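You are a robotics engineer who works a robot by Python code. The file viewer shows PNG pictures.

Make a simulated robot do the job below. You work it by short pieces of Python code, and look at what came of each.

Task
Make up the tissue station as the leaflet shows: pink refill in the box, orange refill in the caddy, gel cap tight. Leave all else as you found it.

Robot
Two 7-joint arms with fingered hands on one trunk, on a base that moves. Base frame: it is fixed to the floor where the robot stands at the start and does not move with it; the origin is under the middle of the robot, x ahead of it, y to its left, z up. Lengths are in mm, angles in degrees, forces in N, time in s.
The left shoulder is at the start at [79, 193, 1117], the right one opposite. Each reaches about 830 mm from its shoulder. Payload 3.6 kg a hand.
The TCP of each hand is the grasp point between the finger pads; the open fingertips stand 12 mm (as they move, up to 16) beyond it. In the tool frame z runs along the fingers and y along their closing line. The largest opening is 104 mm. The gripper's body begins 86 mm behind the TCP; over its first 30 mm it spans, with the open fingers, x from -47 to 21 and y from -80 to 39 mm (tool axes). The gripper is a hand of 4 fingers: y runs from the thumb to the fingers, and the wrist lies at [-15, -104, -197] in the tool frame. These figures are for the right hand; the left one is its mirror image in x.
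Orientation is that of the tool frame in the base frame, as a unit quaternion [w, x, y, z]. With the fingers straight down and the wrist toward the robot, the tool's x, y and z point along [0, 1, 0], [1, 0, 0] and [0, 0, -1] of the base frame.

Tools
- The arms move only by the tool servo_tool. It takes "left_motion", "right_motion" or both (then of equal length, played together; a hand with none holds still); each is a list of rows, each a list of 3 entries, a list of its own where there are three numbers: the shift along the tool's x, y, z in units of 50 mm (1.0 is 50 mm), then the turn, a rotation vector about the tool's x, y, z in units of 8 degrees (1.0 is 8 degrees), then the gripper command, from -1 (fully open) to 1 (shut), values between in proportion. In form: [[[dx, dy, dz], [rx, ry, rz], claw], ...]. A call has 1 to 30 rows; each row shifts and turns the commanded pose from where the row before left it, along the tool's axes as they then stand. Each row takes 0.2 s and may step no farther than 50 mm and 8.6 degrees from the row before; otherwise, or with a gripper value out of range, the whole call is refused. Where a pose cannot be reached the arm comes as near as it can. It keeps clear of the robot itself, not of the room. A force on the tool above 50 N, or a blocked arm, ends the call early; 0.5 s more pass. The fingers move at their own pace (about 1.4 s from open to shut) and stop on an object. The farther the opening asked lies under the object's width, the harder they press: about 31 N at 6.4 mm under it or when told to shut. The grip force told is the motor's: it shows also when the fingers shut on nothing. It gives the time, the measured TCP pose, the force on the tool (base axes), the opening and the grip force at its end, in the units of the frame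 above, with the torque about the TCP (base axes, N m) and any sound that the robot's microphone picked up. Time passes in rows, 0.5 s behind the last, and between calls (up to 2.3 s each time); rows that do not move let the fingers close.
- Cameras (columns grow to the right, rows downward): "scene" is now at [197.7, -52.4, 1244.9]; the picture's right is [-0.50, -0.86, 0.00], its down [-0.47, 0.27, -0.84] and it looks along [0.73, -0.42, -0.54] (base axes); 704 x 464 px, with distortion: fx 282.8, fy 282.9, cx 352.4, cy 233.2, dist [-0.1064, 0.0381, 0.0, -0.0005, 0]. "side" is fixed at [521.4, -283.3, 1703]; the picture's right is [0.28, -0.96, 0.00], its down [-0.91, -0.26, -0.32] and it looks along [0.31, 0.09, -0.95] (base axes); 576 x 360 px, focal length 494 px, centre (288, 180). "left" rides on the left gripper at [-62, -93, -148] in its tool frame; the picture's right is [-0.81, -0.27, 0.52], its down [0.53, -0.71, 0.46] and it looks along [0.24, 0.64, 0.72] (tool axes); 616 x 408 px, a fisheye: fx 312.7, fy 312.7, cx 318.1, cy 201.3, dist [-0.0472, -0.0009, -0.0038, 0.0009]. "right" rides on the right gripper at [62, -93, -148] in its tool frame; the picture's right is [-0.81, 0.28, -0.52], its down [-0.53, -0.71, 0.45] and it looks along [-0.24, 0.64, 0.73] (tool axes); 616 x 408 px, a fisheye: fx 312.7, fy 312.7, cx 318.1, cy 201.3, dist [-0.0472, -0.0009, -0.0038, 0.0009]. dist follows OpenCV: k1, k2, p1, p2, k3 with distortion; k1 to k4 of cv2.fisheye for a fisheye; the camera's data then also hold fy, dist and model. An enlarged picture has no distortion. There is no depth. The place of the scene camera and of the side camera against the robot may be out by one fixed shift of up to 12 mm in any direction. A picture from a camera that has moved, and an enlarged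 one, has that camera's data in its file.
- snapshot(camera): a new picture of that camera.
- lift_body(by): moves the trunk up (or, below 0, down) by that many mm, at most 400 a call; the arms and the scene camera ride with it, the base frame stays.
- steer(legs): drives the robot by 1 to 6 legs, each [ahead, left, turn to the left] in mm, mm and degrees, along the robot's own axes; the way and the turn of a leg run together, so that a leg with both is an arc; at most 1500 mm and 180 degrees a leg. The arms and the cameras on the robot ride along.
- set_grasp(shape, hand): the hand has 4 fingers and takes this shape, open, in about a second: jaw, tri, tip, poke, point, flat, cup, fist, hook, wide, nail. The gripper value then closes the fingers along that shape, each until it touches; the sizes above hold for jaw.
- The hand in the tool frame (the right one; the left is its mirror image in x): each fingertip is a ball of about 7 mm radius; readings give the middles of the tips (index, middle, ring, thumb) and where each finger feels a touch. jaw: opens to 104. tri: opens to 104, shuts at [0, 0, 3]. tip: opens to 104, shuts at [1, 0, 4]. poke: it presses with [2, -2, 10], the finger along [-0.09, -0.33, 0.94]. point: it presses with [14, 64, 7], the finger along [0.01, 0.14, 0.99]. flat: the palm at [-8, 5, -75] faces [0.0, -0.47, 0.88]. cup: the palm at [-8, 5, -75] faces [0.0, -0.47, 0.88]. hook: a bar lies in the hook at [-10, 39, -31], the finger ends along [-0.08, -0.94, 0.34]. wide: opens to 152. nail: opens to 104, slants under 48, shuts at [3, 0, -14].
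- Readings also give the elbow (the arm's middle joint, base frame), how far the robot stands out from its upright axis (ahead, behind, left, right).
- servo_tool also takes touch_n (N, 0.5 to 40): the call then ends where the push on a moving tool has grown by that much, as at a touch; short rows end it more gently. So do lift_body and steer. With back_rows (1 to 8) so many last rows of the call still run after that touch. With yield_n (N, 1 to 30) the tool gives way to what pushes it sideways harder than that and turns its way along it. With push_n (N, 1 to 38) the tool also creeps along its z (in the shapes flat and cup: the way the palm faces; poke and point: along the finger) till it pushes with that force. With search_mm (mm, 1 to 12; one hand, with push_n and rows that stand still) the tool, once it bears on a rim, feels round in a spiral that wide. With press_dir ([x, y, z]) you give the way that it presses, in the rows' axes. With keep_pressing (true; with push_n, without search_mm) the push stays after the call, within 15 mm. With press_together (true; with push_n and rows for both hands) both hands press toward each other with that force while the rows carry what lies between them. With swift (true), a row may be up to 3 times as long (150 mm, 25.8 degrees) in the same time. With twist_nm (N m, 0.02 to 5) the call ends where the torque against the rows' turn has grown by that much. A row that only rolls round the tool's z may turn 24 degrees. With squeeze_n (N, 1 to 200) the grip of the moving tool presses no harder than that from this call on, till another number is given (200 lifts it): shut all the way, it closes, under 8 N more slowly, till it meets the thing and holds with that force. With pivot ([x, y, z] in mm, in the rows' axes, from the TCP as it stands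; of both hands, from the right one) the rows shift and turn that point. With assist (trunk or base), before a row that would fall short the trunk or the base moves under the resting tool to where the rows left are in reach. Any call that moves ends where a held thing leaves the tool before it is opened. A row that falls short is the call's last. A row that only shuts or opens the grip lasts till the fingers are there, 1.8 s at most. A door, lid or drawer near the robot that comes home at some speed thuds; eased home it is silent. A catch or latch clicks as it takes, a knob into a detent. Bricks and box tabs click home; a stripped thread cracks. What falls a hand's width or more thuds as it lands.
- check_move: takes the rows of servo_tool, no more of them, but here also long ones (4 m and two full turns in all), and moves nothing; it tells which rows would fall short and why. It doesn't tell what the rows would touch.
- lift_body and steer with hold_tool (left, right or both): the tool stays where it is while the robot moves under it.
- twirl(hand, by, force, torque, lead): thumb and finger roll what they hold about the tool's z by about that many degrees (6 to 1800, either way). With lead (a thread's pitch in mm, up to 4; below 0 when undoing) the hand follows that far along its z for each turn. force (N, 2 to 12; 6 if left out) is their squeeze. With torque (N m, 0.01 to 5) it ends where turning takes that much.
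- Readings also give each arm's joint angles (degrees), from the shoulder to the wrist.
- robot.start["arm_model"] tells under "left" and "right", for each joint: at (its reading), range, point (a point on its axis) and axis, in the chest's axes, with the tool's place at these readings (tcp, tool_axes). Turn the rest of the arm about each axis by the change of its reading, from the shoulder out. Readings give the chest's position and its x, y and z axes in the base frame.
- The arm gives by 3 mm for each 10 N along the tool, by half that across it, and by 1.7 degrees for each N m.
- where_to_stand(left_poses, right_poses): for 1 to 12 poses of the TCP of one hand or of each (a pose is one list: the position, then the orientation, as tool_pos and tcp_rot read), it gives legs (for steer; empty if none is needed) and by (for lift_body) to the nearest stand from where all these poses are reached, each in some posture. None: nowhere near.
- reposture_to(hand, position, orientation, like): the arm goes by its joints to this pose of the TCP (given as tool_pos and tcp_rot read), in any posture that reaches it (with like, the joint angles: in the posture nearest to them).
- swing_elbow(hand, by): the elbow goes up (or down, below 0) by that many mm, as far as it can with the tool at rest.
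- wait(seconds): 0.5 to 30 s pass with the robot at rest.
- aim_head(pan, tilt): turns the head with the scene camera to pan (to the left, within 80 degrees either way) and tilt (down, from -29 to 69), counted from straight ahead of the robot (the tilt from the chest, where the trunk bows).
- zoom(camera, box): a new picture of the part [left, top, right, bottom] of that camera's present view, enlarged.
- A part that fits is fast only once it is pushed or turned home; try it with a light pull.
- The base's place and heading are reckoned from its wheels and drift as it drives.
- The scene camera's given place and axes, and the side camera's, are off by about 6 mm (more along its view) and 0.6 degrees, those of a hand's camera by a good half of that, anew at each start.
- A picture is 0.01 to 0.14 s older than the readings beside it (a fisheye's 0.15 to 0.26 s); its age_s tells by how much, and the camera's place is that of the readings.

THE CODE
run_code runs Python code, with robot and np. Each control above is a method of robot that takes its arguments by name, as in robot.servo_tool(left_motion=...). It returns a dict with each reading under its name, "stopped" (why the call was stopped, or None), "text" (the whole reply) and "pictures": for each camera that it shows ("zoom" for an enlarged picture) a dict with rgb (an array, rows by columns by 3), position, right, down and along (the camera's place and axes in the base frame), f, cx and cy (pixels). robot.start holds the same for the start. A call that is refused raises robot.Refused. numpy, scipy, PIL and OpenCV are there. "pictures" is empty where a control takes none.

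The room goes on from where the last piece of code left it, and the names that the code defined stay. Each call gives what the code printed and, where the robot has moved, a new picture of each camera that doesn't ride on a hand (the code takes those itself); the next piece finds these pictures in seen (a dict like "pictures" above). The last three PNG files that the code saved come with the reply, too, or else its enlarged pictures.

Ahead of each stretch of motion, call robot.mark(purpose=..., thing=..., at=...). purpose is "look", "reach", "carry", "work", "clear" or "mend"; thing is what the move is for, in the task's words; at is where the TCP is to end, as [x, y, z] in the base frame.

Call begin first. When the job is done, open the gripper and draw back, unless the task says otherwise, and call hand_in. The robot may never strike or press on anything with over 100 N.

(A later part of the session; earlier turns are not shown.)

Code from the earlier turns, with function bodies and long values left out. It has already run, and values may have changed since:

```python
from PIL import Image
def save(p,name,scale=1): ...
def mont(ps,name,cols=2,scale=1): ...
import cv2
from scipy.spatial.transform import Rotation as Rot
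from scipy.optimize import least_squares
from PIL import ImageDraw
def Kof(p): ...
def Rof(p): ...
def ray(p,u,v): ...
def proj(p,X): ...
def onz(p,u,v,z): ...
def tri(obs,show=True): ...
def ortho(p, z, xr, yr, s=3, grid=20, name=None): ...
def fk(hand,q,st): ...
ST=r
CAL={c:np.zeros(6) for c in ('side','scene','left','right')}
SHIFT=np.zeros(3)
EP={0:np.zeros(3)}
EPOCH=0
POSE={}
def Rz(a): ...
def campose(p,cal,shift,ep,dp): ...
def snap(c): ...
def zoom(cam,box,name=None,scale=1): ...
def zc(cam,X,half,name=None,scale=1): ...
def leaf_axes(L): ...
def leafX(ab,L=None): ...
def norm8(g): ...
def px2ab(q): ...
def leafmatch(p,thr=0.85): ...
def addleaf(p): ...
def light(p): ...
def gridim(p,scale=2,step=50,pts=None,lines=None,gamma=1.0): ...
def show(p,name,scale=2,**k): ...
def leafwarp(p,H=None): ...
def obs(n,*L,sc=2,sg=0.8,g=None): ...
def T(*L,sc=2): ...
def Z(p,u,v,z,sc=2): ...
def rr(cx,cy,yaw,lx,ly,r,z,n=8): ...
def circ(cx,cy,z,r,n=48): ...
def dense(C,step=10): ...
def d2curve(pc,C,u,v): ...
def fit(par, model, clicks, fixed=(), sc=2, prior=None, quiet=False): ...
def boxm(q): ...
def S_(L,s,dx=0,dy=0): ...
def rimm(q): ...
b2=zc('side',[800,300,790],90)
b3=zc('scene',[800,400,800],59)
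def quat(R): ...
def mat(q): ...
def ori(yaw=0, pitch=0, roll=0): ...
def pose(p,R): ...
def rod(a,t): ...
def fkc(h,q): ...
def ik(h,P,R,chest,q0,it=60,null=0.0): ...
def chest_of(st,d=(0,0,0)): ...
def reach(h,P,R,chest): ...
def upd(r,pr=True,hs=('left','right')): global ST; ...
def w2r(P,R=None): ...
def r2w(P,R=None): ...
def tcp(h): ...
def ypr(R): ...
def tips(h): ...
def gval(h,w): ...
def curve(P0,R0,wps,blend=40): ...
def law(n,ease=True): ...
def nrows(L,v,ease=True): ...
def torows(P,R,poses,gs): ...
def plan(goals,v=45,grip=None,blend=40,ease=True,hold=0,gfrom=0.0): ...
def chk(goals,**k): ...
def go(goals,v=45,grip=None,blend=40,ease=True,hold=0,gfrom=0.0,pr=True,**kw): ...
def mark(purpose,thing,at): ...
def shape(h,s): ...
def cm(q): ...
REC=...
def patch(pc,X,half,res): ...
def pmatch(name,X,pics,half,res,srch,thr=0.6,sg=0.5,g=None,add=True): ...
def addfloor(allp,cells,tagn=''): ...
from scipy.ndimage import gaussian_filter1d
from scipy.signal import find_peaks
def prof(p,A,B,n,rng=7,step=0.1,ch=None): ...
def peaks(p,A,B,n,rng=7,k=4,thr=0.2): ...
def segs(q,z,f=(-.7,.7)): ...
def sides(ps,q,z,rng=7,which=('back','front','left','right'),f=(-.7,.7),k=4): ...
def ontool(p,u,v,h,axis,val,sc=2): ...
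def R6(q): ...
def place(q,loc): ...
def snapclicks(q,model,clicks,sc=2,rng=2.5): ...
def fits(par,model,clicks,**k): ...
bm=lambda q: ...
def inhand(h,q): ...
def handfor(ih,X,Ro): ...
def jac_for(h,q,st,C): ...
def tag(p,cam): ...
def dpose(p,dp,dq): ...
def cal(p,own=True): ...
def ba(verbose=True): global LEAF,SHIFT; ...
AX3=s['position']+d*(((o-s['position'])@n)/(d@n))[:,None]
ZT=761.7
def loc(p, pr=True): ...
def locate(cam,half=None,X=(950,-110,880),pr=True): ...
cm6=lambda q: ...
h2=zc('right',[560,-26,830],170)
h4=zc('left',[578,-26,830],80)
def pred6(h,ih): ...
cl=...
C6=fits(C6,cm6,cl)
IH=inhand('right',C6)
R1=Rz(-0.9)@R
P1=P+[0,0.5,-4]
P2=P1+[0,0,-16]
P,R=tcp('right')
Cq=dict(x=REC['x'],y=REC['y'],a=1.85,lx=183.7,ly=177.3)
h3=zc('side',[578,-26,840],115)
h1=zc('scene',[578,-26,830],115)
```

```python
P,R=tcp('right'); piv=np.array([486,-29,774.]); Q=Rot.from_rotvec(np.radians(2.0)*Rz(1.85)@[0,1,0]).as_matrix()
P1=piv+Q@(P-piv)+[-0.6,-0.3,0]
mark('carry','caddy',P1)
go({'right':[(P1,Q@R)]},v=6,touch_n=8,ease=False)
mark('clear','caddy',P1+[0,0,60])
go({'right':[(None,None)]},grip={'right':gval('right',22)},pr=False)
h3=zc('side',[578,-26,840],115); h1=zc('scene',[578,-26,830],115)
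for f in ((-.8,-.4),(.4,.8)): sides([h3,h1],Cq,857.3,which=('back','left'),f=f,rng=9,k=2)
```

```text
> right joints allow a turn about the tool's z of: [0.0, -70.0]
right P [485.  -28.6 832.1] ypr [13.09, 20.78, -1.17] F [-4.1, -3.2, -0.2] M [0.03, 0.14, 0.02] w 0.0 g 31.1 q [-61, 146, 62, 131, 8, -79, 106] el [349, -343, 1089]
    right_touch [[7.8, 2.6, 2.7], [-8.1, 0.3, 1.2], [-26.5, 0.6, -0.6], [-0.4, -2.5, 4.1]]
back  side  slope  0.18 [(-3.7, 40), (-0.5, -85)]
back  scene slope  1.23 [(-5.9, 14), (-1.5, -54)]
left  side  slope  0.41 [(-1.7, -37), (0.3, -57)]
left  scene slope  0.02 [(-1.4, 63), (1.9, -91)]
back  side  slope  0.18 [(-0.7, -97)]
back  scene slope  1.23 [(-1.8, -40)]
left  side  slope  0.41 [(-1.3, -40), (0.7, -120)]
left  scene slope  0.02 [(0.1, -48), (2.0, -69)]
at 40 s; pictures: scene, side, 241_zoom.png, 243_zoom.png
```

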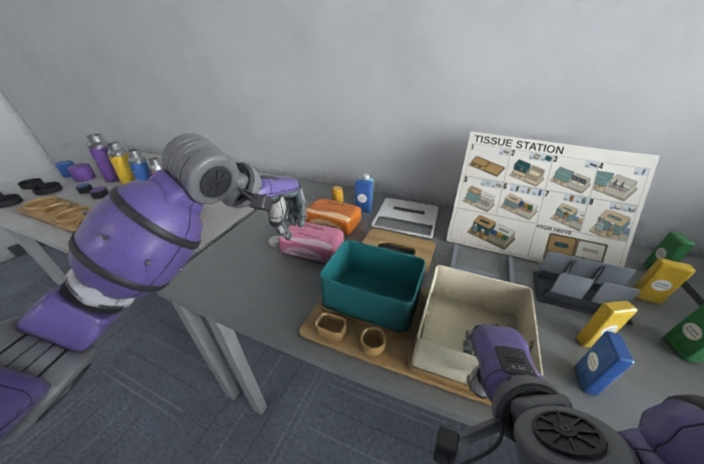

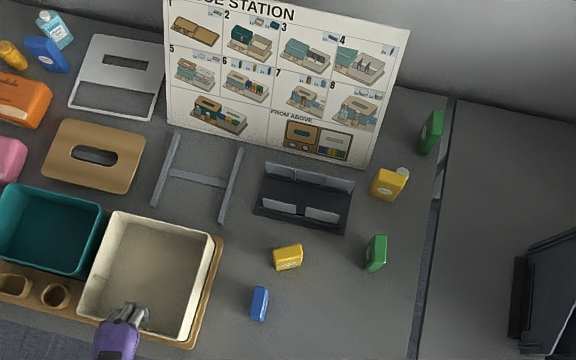

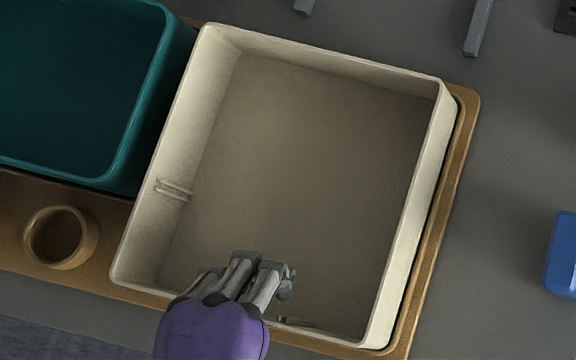

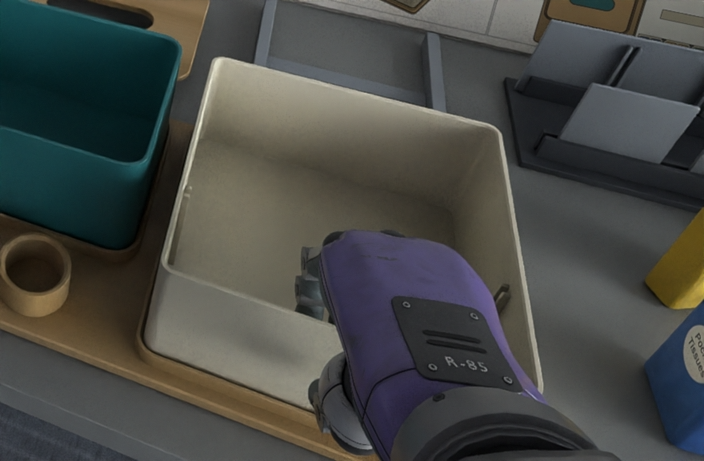

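```python
P,R=tcp('right')
mark('clear','caddy',[500,-90,965])
go({'right':[(P+[0,0,75],None),([500,-90,965],ori(8,16))]},v=35,blend=25)
h3=zc('side',[578,-26,840],100); h1=zc('scene',[578,-26,830],110)
show(h3,'z1.png'); show(h1,'z2.png')
tests=[('right','longdiv',[838,-248,826],ori(8,10)),('right','longplace',[553,-26,840],ori(8,10)),('right','longhigh',[553,-26,925],ori(8,10)),('right','short2',[771,-291,830],ori(8,10)),('right','shortplace',[519,3,845],ori(96,10)),('right','shortplace2',[519,-55,925],ori(96,10))]
for d in ((60,-100,0),(90,-100,0),(90,-160,0),(90,-40,0)):
    print('stand',d)
    for h,n,P_,R_ in tests:
        b=reach(h,P_,R_,chest_of(ST,d)); print('   ',n,None if b is None else (round(b[0]),b[1].round(),b[2].round()))
```

```text
> right joints allow a turn about the tool's z of: [40.0, -50.0]
right P [500.8 -90.3 964.5] ypr [8.19, 15.88, -0.08] F [-0.5, -0.3, -1.2] M [0.01, 0.0, -0.04] w 22.3 g 0.0 q [-39, 132, 71, 136, 41, -73, 92] el [303, -405, 1181]
stand (60, -100, 0)
    longdiv (41, array([100.,  18., -61.,  45.,  46., -45.,  20.]), array([ 427., -365., 1016.]))
    longplace (19, array([ 87.,  14., -75., 114.,  13., -96.,  73.]), array([ 398., -340.,  946.]))
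    longhigh (22, array([118.,  16., -90., 117.,  40., -93.,  92.]), array([ 447., -348., 1099.]))
    short2 (59, array([ 92.,  36., -60.,  75.,  42., -52.,  31.]), array([ 379., -456.,  998.]))
    shortplace (45, array([ 93.,  22., -69.,  95.,  89., -60., -35.]), array([ 407., -382.,  981.]))
    shortplace2 (42, array([ 99.,  30., -63., 102.,  98., -67., -32.]), array([ 405., -428., 1020.]))
stand (90, -100, 0)
    longdiv (48, array([ 96.,  25., -61.,  61.,  41., -50.,  28.]), array([ 440., -400., 1001.]))
    longplace (16, array([ 53.,  -3., -49., 119., -16., -99.,  36.]), array([ 303., -254.,  836.]))
    longhigh (20, array([122.,  15., -94., 122.,  42., -95.,  99.]), array([ 479., -343., 1118.]))
    short2 (59, array([ 89.,  41., -60.,  85.,  40., -55.,  36.]), array([ 391., -477.,  994.]))
    shortplace (42, array([ 92.,  24., -71., 102.,  85., -59., -29.]), array([ 432., -393.,  978.]))
    shortplace2 (34, array([ 98.,  33., -64., 110.,  96., -66., -27.]), array([ 428., -440., 1018.]))
stand (90, -160, 0)
    longdiv (41, array([ 96.,  18., -61.,  59.,  35., -52.,  34.]), array([ 451., -423.,  999.]))
    longplace (15, array([  62.,   -7.,  -58.,  109.,  -15., -100.,   47.]), array([ 337., -289.,  860.]))
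    longhigh (20, array([122.,   3., -94., 112.,  43., -95., 100.]), array([ 483., -342., 1119.]))
    short2 (56, array([ 90.,  33., -61.,  85.,  34., -59.,  42.]), array([ 410., -503.,  984.]))
    shortplace (37, array([ 93.,  14., -73.,  95.,  82., -58., -25.]), array([ 446., -399.,  978.]))
    shortplace2 (39, array([100.,  23., -67., 105.,  90., -64., -22.]), array([ 451., -449., 1018.]))
stand (90, -40, 0)
    longdiv (54, array([ 96.,  31., -60.,  60.,  48., -47.,  21.]), array([ 429., -370., 1007.]))
    longplace (17, array([ 84.,  25., -74., 127.,  13., -98.,  73.]), array([ 406., -339.,  941.]))
    longhigh (13, array([120.,  27., -91., 131.,  40., -94.,  95.]), array([ 461., -346., 1105.]))
    short2 (61, array([ 90.,  47., -60.,  83.,  47., -49.,  29.]), array([ 373., -443., 1006.]))
    shortplace (37, array([ 90.,  34., -68., 107.,  91., -59., -34.]), array([ 410., -383.,  983.]))
    shortplace2 (31, array([ 96.,  42., -60., 113., 102., -68., -34.]), array([ 398., -424., 1021.]))
at 42 s; pictures: scene, side, z1.png, z2.png
```

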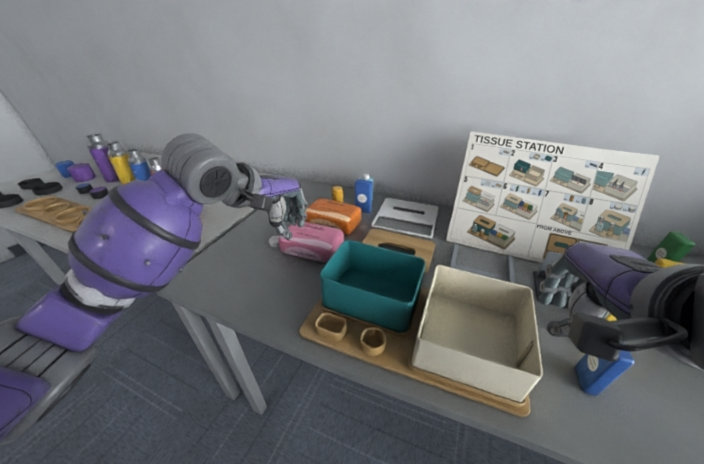

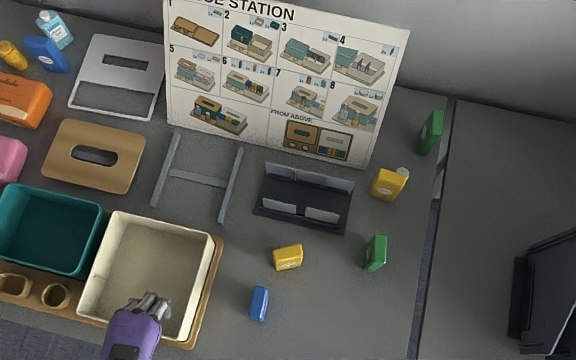

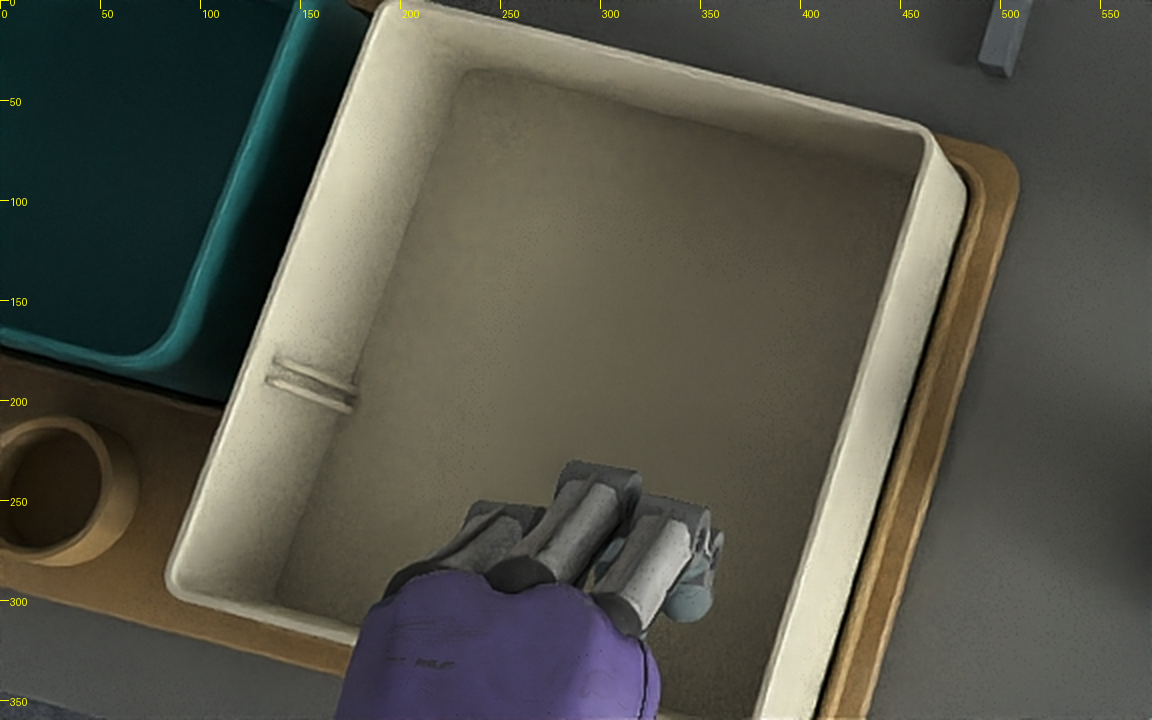

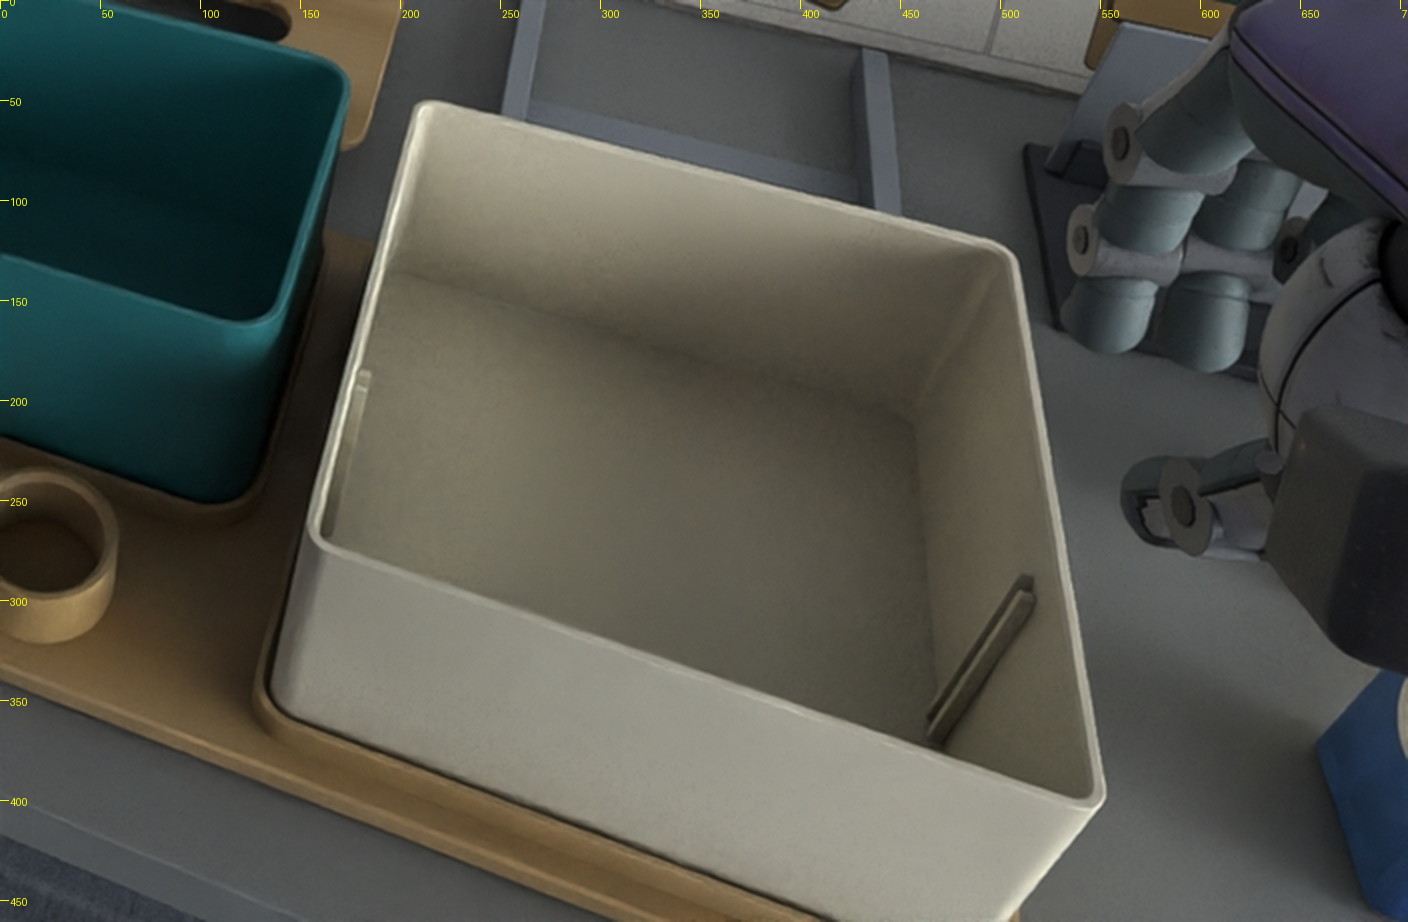

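```python
cadcl=[(h1,'top',[(430,100),(600,139),(800,188),(980,234),(1030,345),(1065,565),(1095,730),(1106,796),(385,232),(340,410)]),
 (h3,'top',[(500,16),(700,67),(900,117),(350,65),(270,280),(200,470),(165,578),(250,619)]),(h3,'bot',[(950,255),(900,430),(850,610)]),]
CAD=fits(dict(x=577.3,y=-25.3,a=1.85,lx=183.7,ly=177.3,r=7,zt=856.3,zb=773.5,t=2.5),boxm,cadcl,fixed=('t','r','zb'))
sides([h3,h1],CAD,CAD['zt'],rng=6,k=4,f=(-.7,-.4)); 
def loc_of(q,X): return Rz(-q['a'])@(np.array(X)-[q['x'],q['y'],0])
g1=zc('side',[552,60,830],48); g2=zc('scene',[552,-110,830],59); locate('right'); g3=zc('right',[552,60,830],52); g4=zc('left',[552,-110,830],52)
mont([gridim(g1,1.25),gridim(g2,1.25),gridim(g3,1.25),gridim(g4,1.25)],'z1.png')
```

```text
x=577.10(0.2) y=-25.25(0.1) a=2.09(0.1) lx=183.71(0.5) ly=176.52(0.3) zt=856.13(0.4)
  res px [ 0.  -0.1 -0.3 -0.4  0.4 -0.1 -0.3 -0.4 -0.9 -0.9  0.3  0.1  0.   0.5  0.8  0.7 -0.2  0.3 -0.3 -0.3  3. ]
back  side  slope  0.18 [(-3.0, 39), (-0.0, -104)]
back  scene slope  1.22 [(-4.5, 15), (-0.2, -62)]
front scene slope -0.72 [(-1.7, 80)]
left  side  slope  0.41 [(-3.0, 28), (-1.6, -87), (0.3, -109)]
left  scene slope  0.02 [(-1.6, 115), (-0.4, -82), (1.6, -118)]
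right side  slope -0.20 [(-1.4, 94), (0.6, 81)]
right scene slope  0.46 [(-2.2, 78), (-0.0, -104)]
loc right 33 pts rms 0.07 [-0.17, -0.03, -0.14, -0.07, -1.28, -0.85]
at 42 s; pictures: z1.png
```

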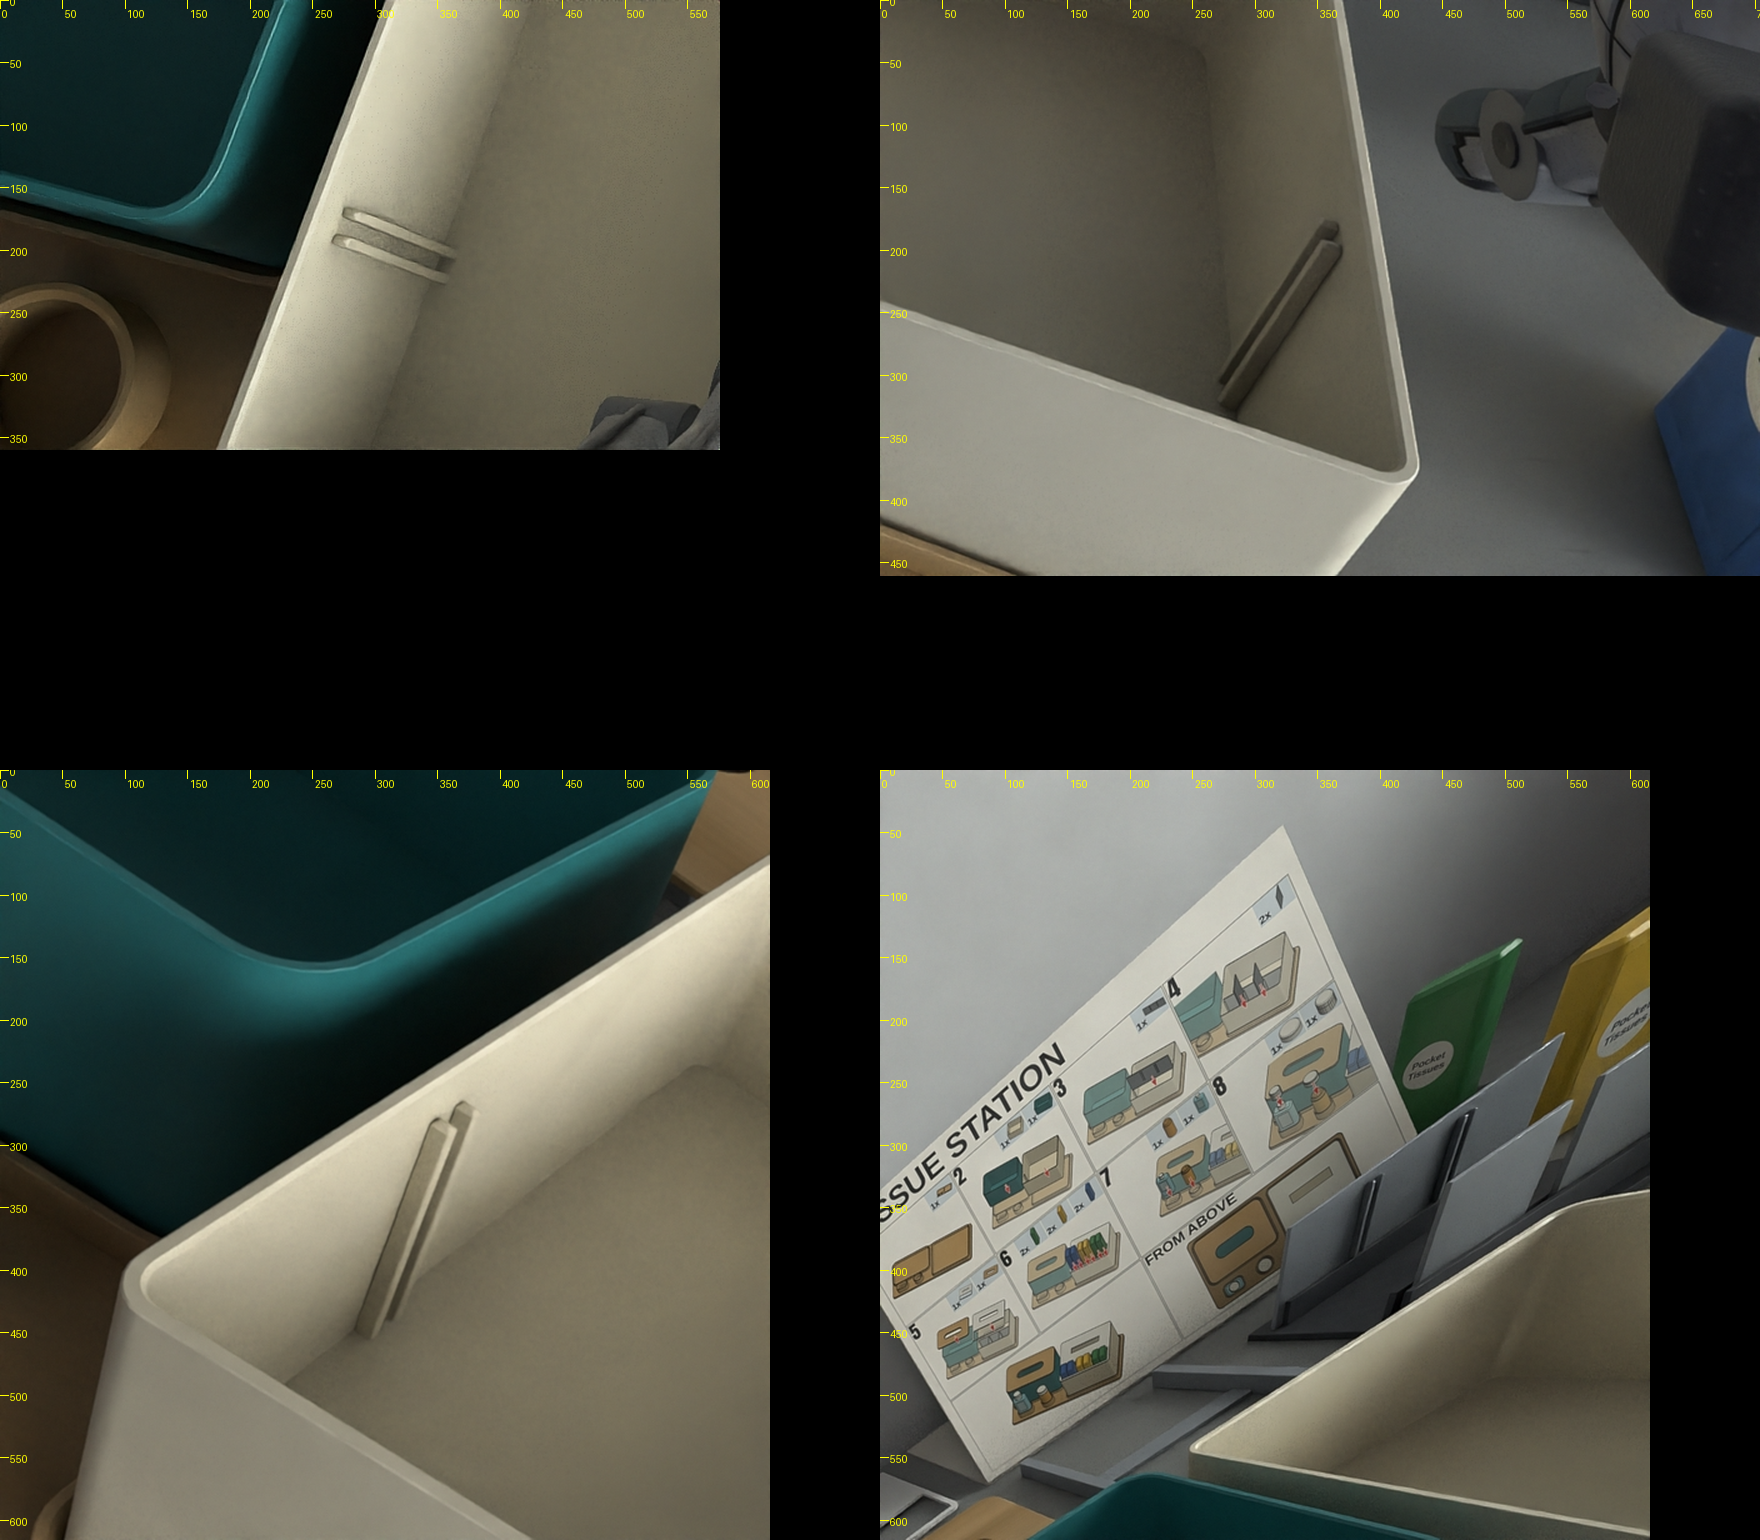

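```python
A=T((g1,352,215),(g3,463,339),sc=1.25); B=T((g1,343,243),(g3,441,357),sc=1.25); print(loc_of(CAD,A),loc_of(CAD,B))
print([loc_of(CAD,Z(g2,u,v,A[2],1.25)) for u,v in ((449,229),(451,248))])
def relocalize():
    global EPOCH
    e0=EP[EPOCH].copy(); EPOCH=max(EP)+1; EP[EPOCH]=e0.copy()
    p=snap('scene'); pc=cal(p); c=proj(pc,leafX(np.array([[0,0],[400,0],[0,290],[400,290.]])))
    b=[max(c[:,0].min()-12,0),max(c[:,1].min()-12,0),min(c[:,0].max()+12,704),min(c[:,1].max()+12,464)]
    p=zoom('scene',b); m=leafmatch(p)
    if len(m)<8: print('scene: no match',len(m)); return p
    idx=np.array(list(m)); uv=np.array(list(m.values()))
    def res(x):
        R,C=campose(p,CAL['scene'],SHIFT,x[:3],x[3:]); q=dict(p); q.update(position=C,right=R[0],down=R[1],along=R[2])
        return np.r_[(proj(q,AX3[idx])-uv).ravel()/.3,x[3:]/([.08]*3+[.7]*3),(x[:3]-e0)/[30,30,3]]
    s=least_squares(res,np.r_[e0,np.zeros(6)],loss='soft_l1',f_scale=2); EP[EPOCH]=s.x[:3]; POSE[p['key']]=s.x[3:]
    print('epoch',EPOCH,len(m),'pts rms %.2f'%(np.sqrt((s.fun[:-9]**2).mean())*.3),np.round(s.x,2).tolist(),'robot',ST['robot x, y, heading'],'chest',ST['chest position']); return p
def drive(a,l,t=0,**k):
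    r=robot.steer(legs=[[a,l,t]],**k); upd(r); relocalize(); return r
mark('reach','long divider',[570,-170,965])
drive(70,-80)
locate('right'); locate('left')
```

```text
[553.2  58.8 841.3] res [0.6 0.6]
[546.7  58.  841.9] res [0.5 0.5]
[-20.8  84.9 841.3] [-27.3  84.3 841.9]
[array([-21.1, -84.1, 841.3]), array([-26.3, -84. , 841.3])]
left P [640.6 253.1 924.5] ypr [0.08, 12.01, -0.01] F [0.5, 0.4, -0.6] M [-0.01, 0.01, 0.0] w 19.5 g 0.0 q [57, 48, -5, 113, 41, -80, 20] el [265, 344, 941]
right P [ 569.7 -168.8  964.5] ypr [8.19, 15.88, -0.08] F [0.1, 0.2, -0.5] M [0.01, -0.01, -0.04] w 22.3 g 0.1 q [-39, 132, 71, 136, 41, -73, 92] el [369, -485, 1183]
epoch 1 63 pts rms 0.08 [0.31, -1.62, 0.07, 0.01, 0.0, -0.0, 0.0, 0.3, 0.21] robot [70.4, -79.9, -0.2] chest [131.2, -78.4, 1127.2]
loc right 41 pts rms 0.09 [-0.05, -0.12, -0.03, -1.37, -2.03, -0.88]
loc left 67 pts rms 0.04 [-0.01, -0.06, 0.15, -1.58, 2.87, -0.31]
at 44 s; pictures: scene, side, 263_zoom.png, 265_zoom.png, 267_zoom.png
```

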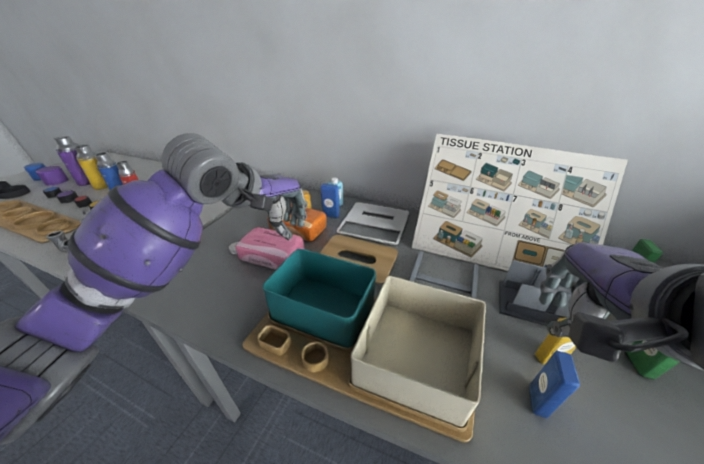

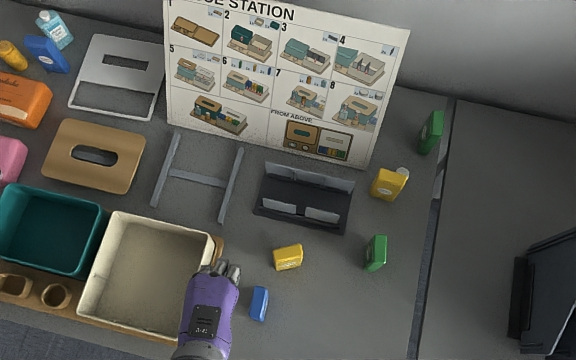

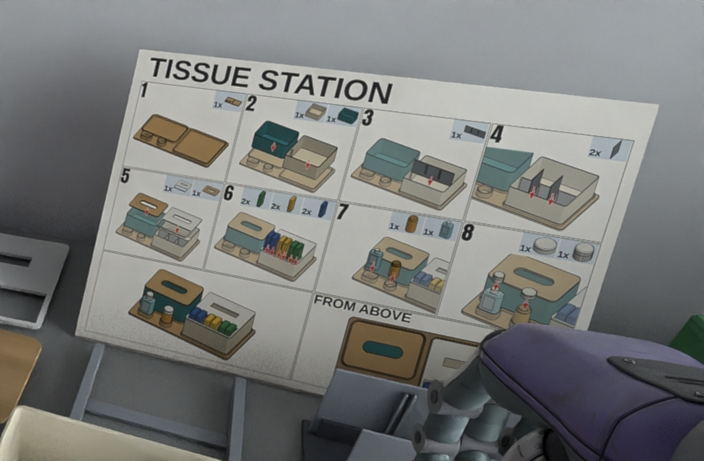

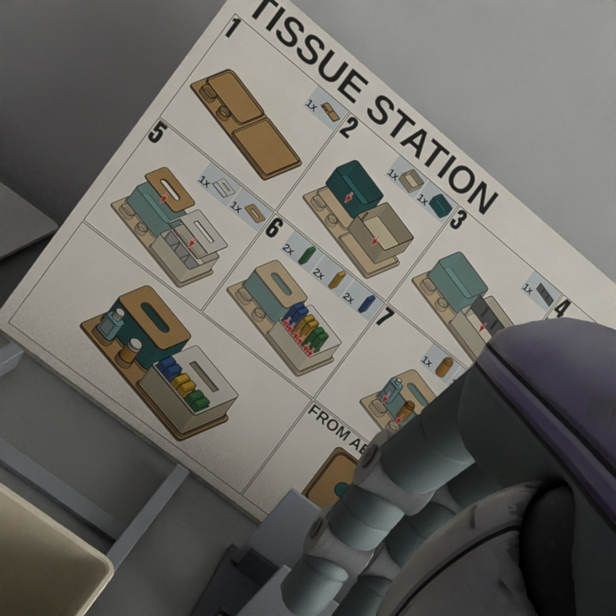

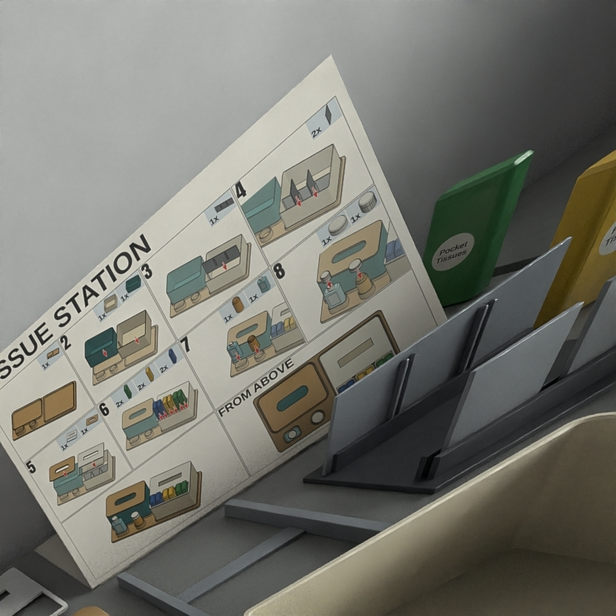

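```python
GX=-24.2
r1=zc('side',[770,360,790],72); r2=zc('left',[770,380,790],110); r3=zc('scene',[720,400,790],59)
show(r1,'z1.png',gamma=.8); show(r2,'z2.png',gamma=.8); show(r3,'z3.png',gamma=.8)
```

```text
at 44 s; pictures: z1.png, z2.png, z3.png
```

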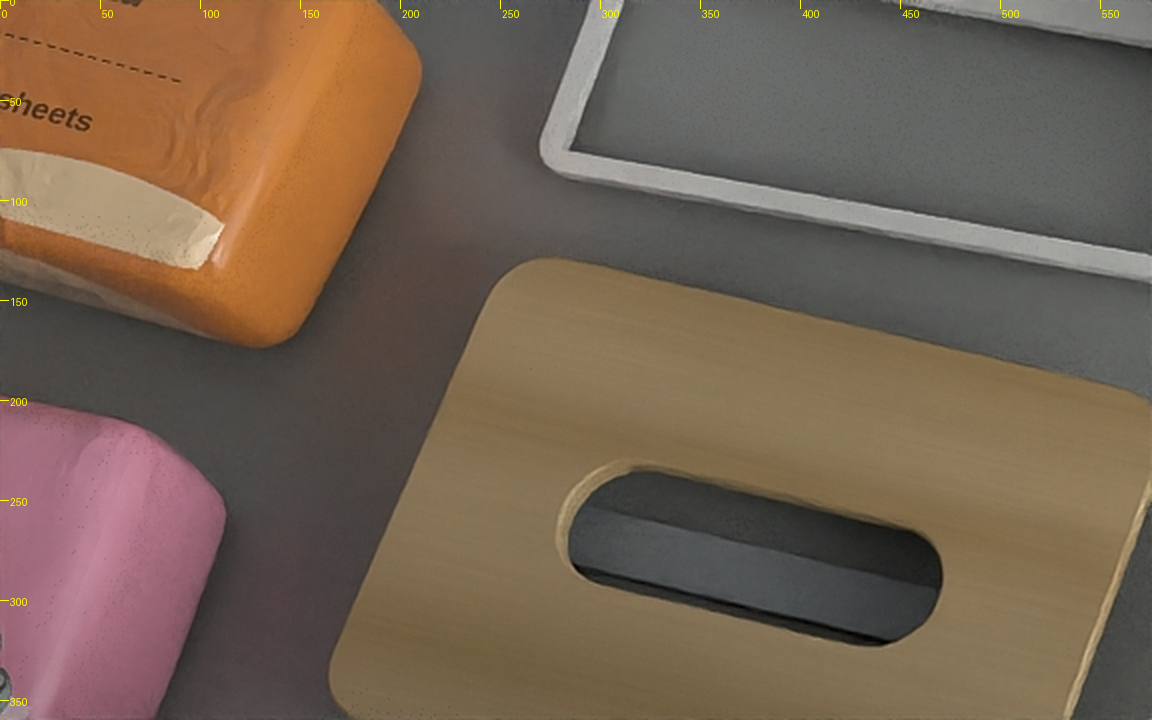

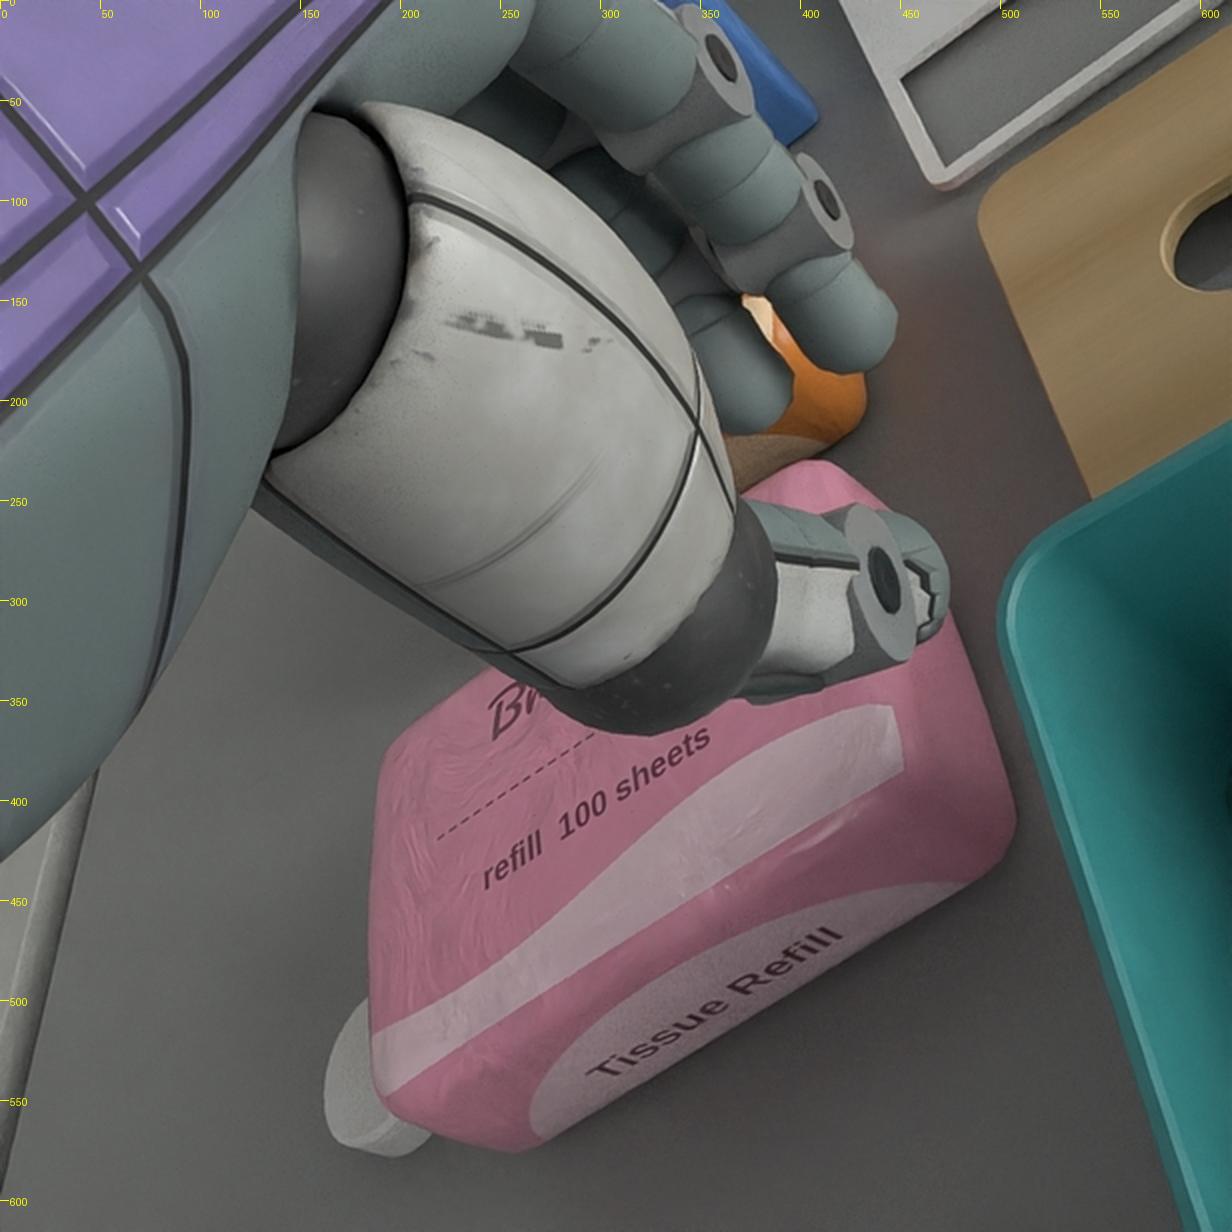

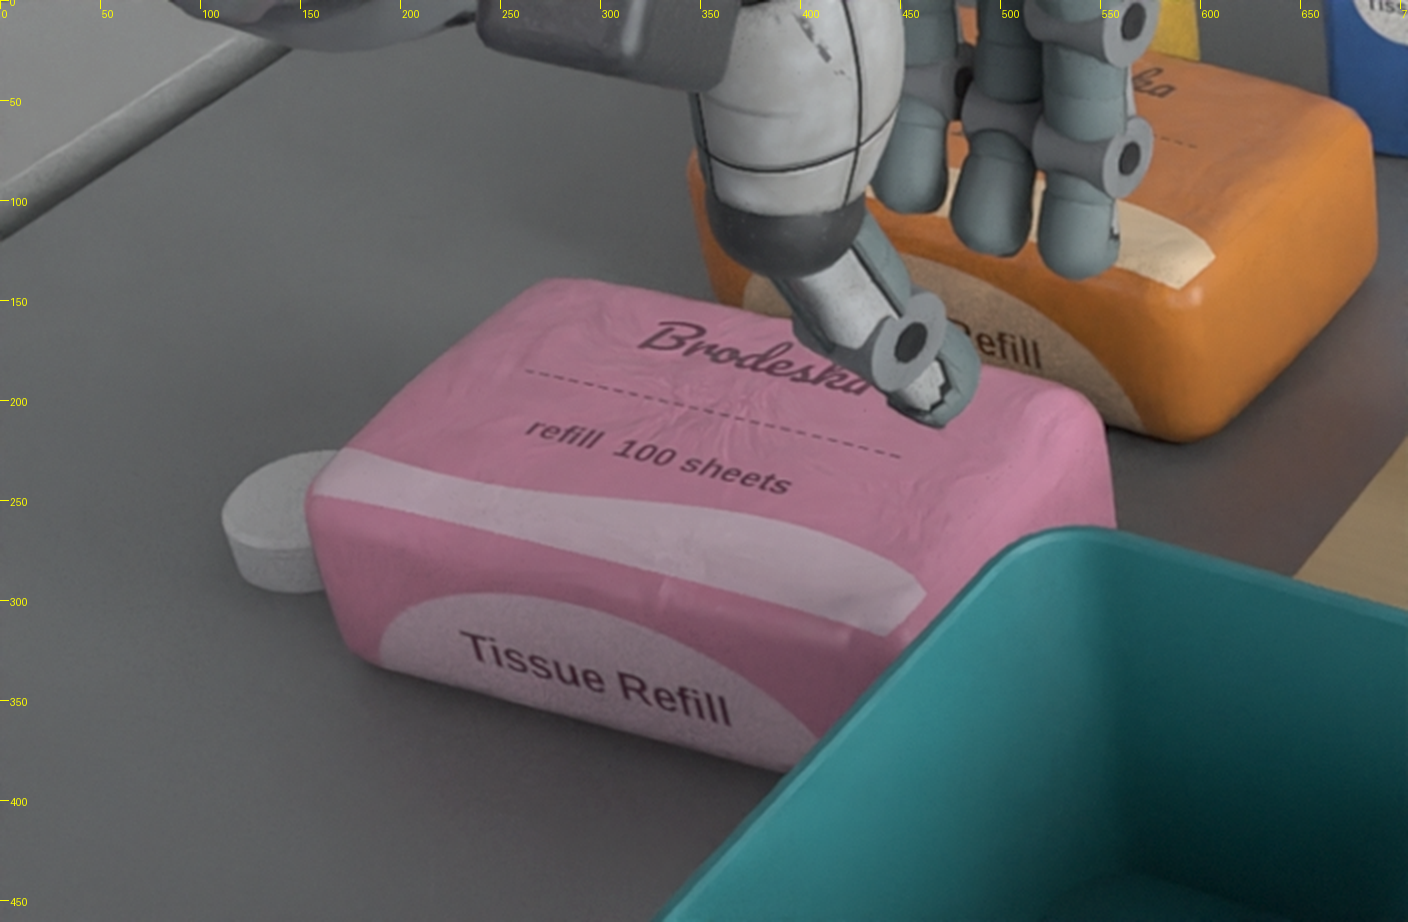

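```python
from scipy.spatial import ConvexHull
def d2poly(uv,u,v):
    a=uv[:-1]; d=uv[1:]-a; L2=(d**2).sum(1)+1e-12; q=np.array([u,v]); t=np.clip(((q-a)*d).sum(1)/L2,0,1); e=q-(a+t[:,None]*d); dist=np.hypot(*e.T); i=dist.argmin()
    return dist[i]*np.sign(d[i,0]*e[i,1]-d[i,1]*e[i,0]+1e-12)
def outline(pc,name,C,step=10):
    if name.startswith('H'):
        uv=proj(pc,C); i=ConvexHull(uv).vertices; return uv[np.r_[i,i[0]]]
    return proj(pc,dense(C,step) if pc.get('model') else C)
def fit(par,model,clicks,fixed=(),sc=2,prior=None,quiet=False):
    ks=[k for k in par if k not in fixed]; cl=[(cal(p),c,np.array(L,float)/sc) for p,c,L in clicks]
    def res(x):
        q=dict(par); q.update(zip(ks,x)); M=model(q); o=[]
        for pc,c,L in cl:
            C=np.array(M[c],float)
            if C.ndim==1:
                for u,v in L: o+=list(proj(pc,C)-[u,v])
            else:
                uv=outline(pc,c,C); o+=[d2poly(uv,u,v) for u,v in L]
        for k,(m_,s_) in (prior or {}).items(): o.append((q[k]-m_)/s_*0.7)
        return np.array(o)
    s=least_squares(res,[par[k] for k in ks],loss='soft_l1',f_scale=1.5); q=dict(par); q.update(zip(ks,map(float,s.x)))
    sd=0.7*np.sqrt(np.diag(np.linalg.pinv(s.jac.T@s.jac)))
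    if not quiet: print(' '.join('%s=%.2f(%.1f)'%(k,q[k],e) for k,e in zip(ks,sd)),'| res rms %.2f max %.1f'%(np.sqrt((s.fun**2).mean()),np.abs(s.fun).max()))
    return q
def snapclicks(q,model,clicks,sc=2,rng=2.5):
    M=model(q); out=[]
    for p,c,L in clicks:
        C=np.array(M[c],float)
        if C.ndim==1: out.append((p,c,L)); continue
        pc=cal(p); uv=outline(pc,c,C); L2=[]; img=p['rgb'].astype(np.float32); a=uv[:-1]; d=uv[1:]-a
        for u,v in np.array(L,float)/sc:
            tt=np.clip(((np.array([u,v])-a)*d).sum(1)/((d**2).sum(1)+1e-12),0,1); i=np.hypot(*(a+tt[:,None]*d-[u,v]).T).argmin(); t=d[i]/(np.linalg.norm(d[i])+1e-9); n=np.array([-t[1],t[0]])
            o=np.arange(-rng-2,rng+2.01,.1); s=np.arange(-3,3.1,1.); X=(np.array([u,v])-.5+s[:,None,None]*t+o[None,:,None]*n).astype(np.float32)
            v_=cv2.remap(img,X[...,0],X[...,1],cv2.INTER_CUBIC).mean(0); g=np.linalg.norm(gaussian_filter1d(v_,6,axis=0,order=1,mode='nearest'),axis=1)
            pk,_=find_peaks(g); pk=[j for j in pk if abs(o[j])<=rng]
            if pk: j=max(pk,key=lambda j:g[j]*np.exp(-(o[j]/(1.5*rng))**2)); L2.append(tuple((np.array([u,v])+o[j]*n)*sc))
            else: L2.append((u*sc,v*sc))
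        out.append((p,c,L2))
    return out
def over(p,M,scale=1.5,gamma=1.,pts=None):
    im=Image.fromarray(gridim(p,scale,gamma=gamma,pts=pts)); d=ImageDraw.Draw(im); cols=['red','lime','cyan','magenta','yellow']
    for i,(k,C) in enumerate(M.items()):
        C=np.array(C,float)
        if C.ndim==2: d.line([tuple(x) for x in outline(cal(p),k,C)*scale],fill=cols[i%5])
    return np.array(im)
def rbox(lx,ly,h,r,rv=None):
    rv=rv or r; P=[]
    for t in np.linspace(0,np.pi/2,6):
        ins=r*(1-np.cos(t)); dz=r*(1-np.sin(t))
        for z in (dz,h-dz): P.append(rr(0,0,0,lx-2*ins,ly-2*ins,max(rv-ins,.01),z,6))
    return np.vstack(P)
def rfm(q): return place(q,dict(H=rbox(q['lx'],q['ly'],q['h'],q['r'])))
PINK=fits(dict(x=705,y=385,z=ZT,a=5,lx=90,ly=140,h=54,r=10),rfm,[
 (r3,'H',[(560,278),(650,289),(450,356),(370,429),(305,505),(325,590),(360,658),(500,698),(700,749),(1040,379),(1095,405),(1112,490)]),
 (r2,'H',[(450,694),(385,755),(372,900),(372,1040),(420,1122),(515,1151),(700,1048),(900,922),(1015,830),(990,720),(820,461)]),
 (r1,'H',[(60,408),(150,431),(226,510),(200,600),(165,695)])],fixed=('z',))
ORANGE=fits(dict(x=838,y=395,z=ZT,a=-2,lx=90,ly=140,h=54,r=10),rfm,[
 (b3,'H',[(660,238),(750,252),(1000,309),(1090,336),(1130,380),(1130,480),(1060,588),(970,670),(560,302),(465,405),(472,490)]),
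 (b2,'H',[(50,26),(200,64),(280,92),(338,165),(300,255),(255,345),(205,387),(100,365)]),(r3,'H',[(1180,442),(1290,370),(1377,255),(1360,115),(1250,77),(687,185)])],fixed=('z',))
def cyl(q): return place(q,dict(H=np.vstack([circ(0,0,0,q['r']),circ(0,0,q['h'],q['r'])]),top=circ(0,0,q['h'],q['r'])))
LIDP=fits(dict(x=690,y=495,z=ZT,a=0,r=18,h=12),cyl,[(r3,'H',[(222,518),(260,469),(320,451),(232,565),(270,589),(310,592)]),(r2,'H',[(323,1090),(340,1033),(345,1147),(390,1157),(420,1146)]),(r3,'top',[(280,548)])],fixed=('z','a'))
mont([over(r3,{'H':rfm(PINK)['H'],'H2':rfm(ORANGE)['H'],'H3':cyl(LIDP)['H']},1.2),over(r1,{'H':rfm(PINK)['H'],'H2':rfm(ORANGE)['H']},1.2)],'z1.png')
```

```text
x=702.54(0.2) y=384.90(0.2) a=4.94(0.2) lx=95.93(0.6) ly=150.28(0.6) h=53.63(0.5) r=14.00(0.8) | res rms 1.15 max 3.7
x=837.42(0.3) y=394.05(0.3) a=0.29(0.3) lx=93.80(0.8) ly=150.53(0.7) h=55.48(0.5) r=13.80(0.9) | res rms 1.05 max 3.4
x=684.73(0.4) y=490.88(0.4) r=18.39(0.4) h=12.37(0.4) | res rms 0.17 max 0.4
at 44 s; pictures: z1.png
```

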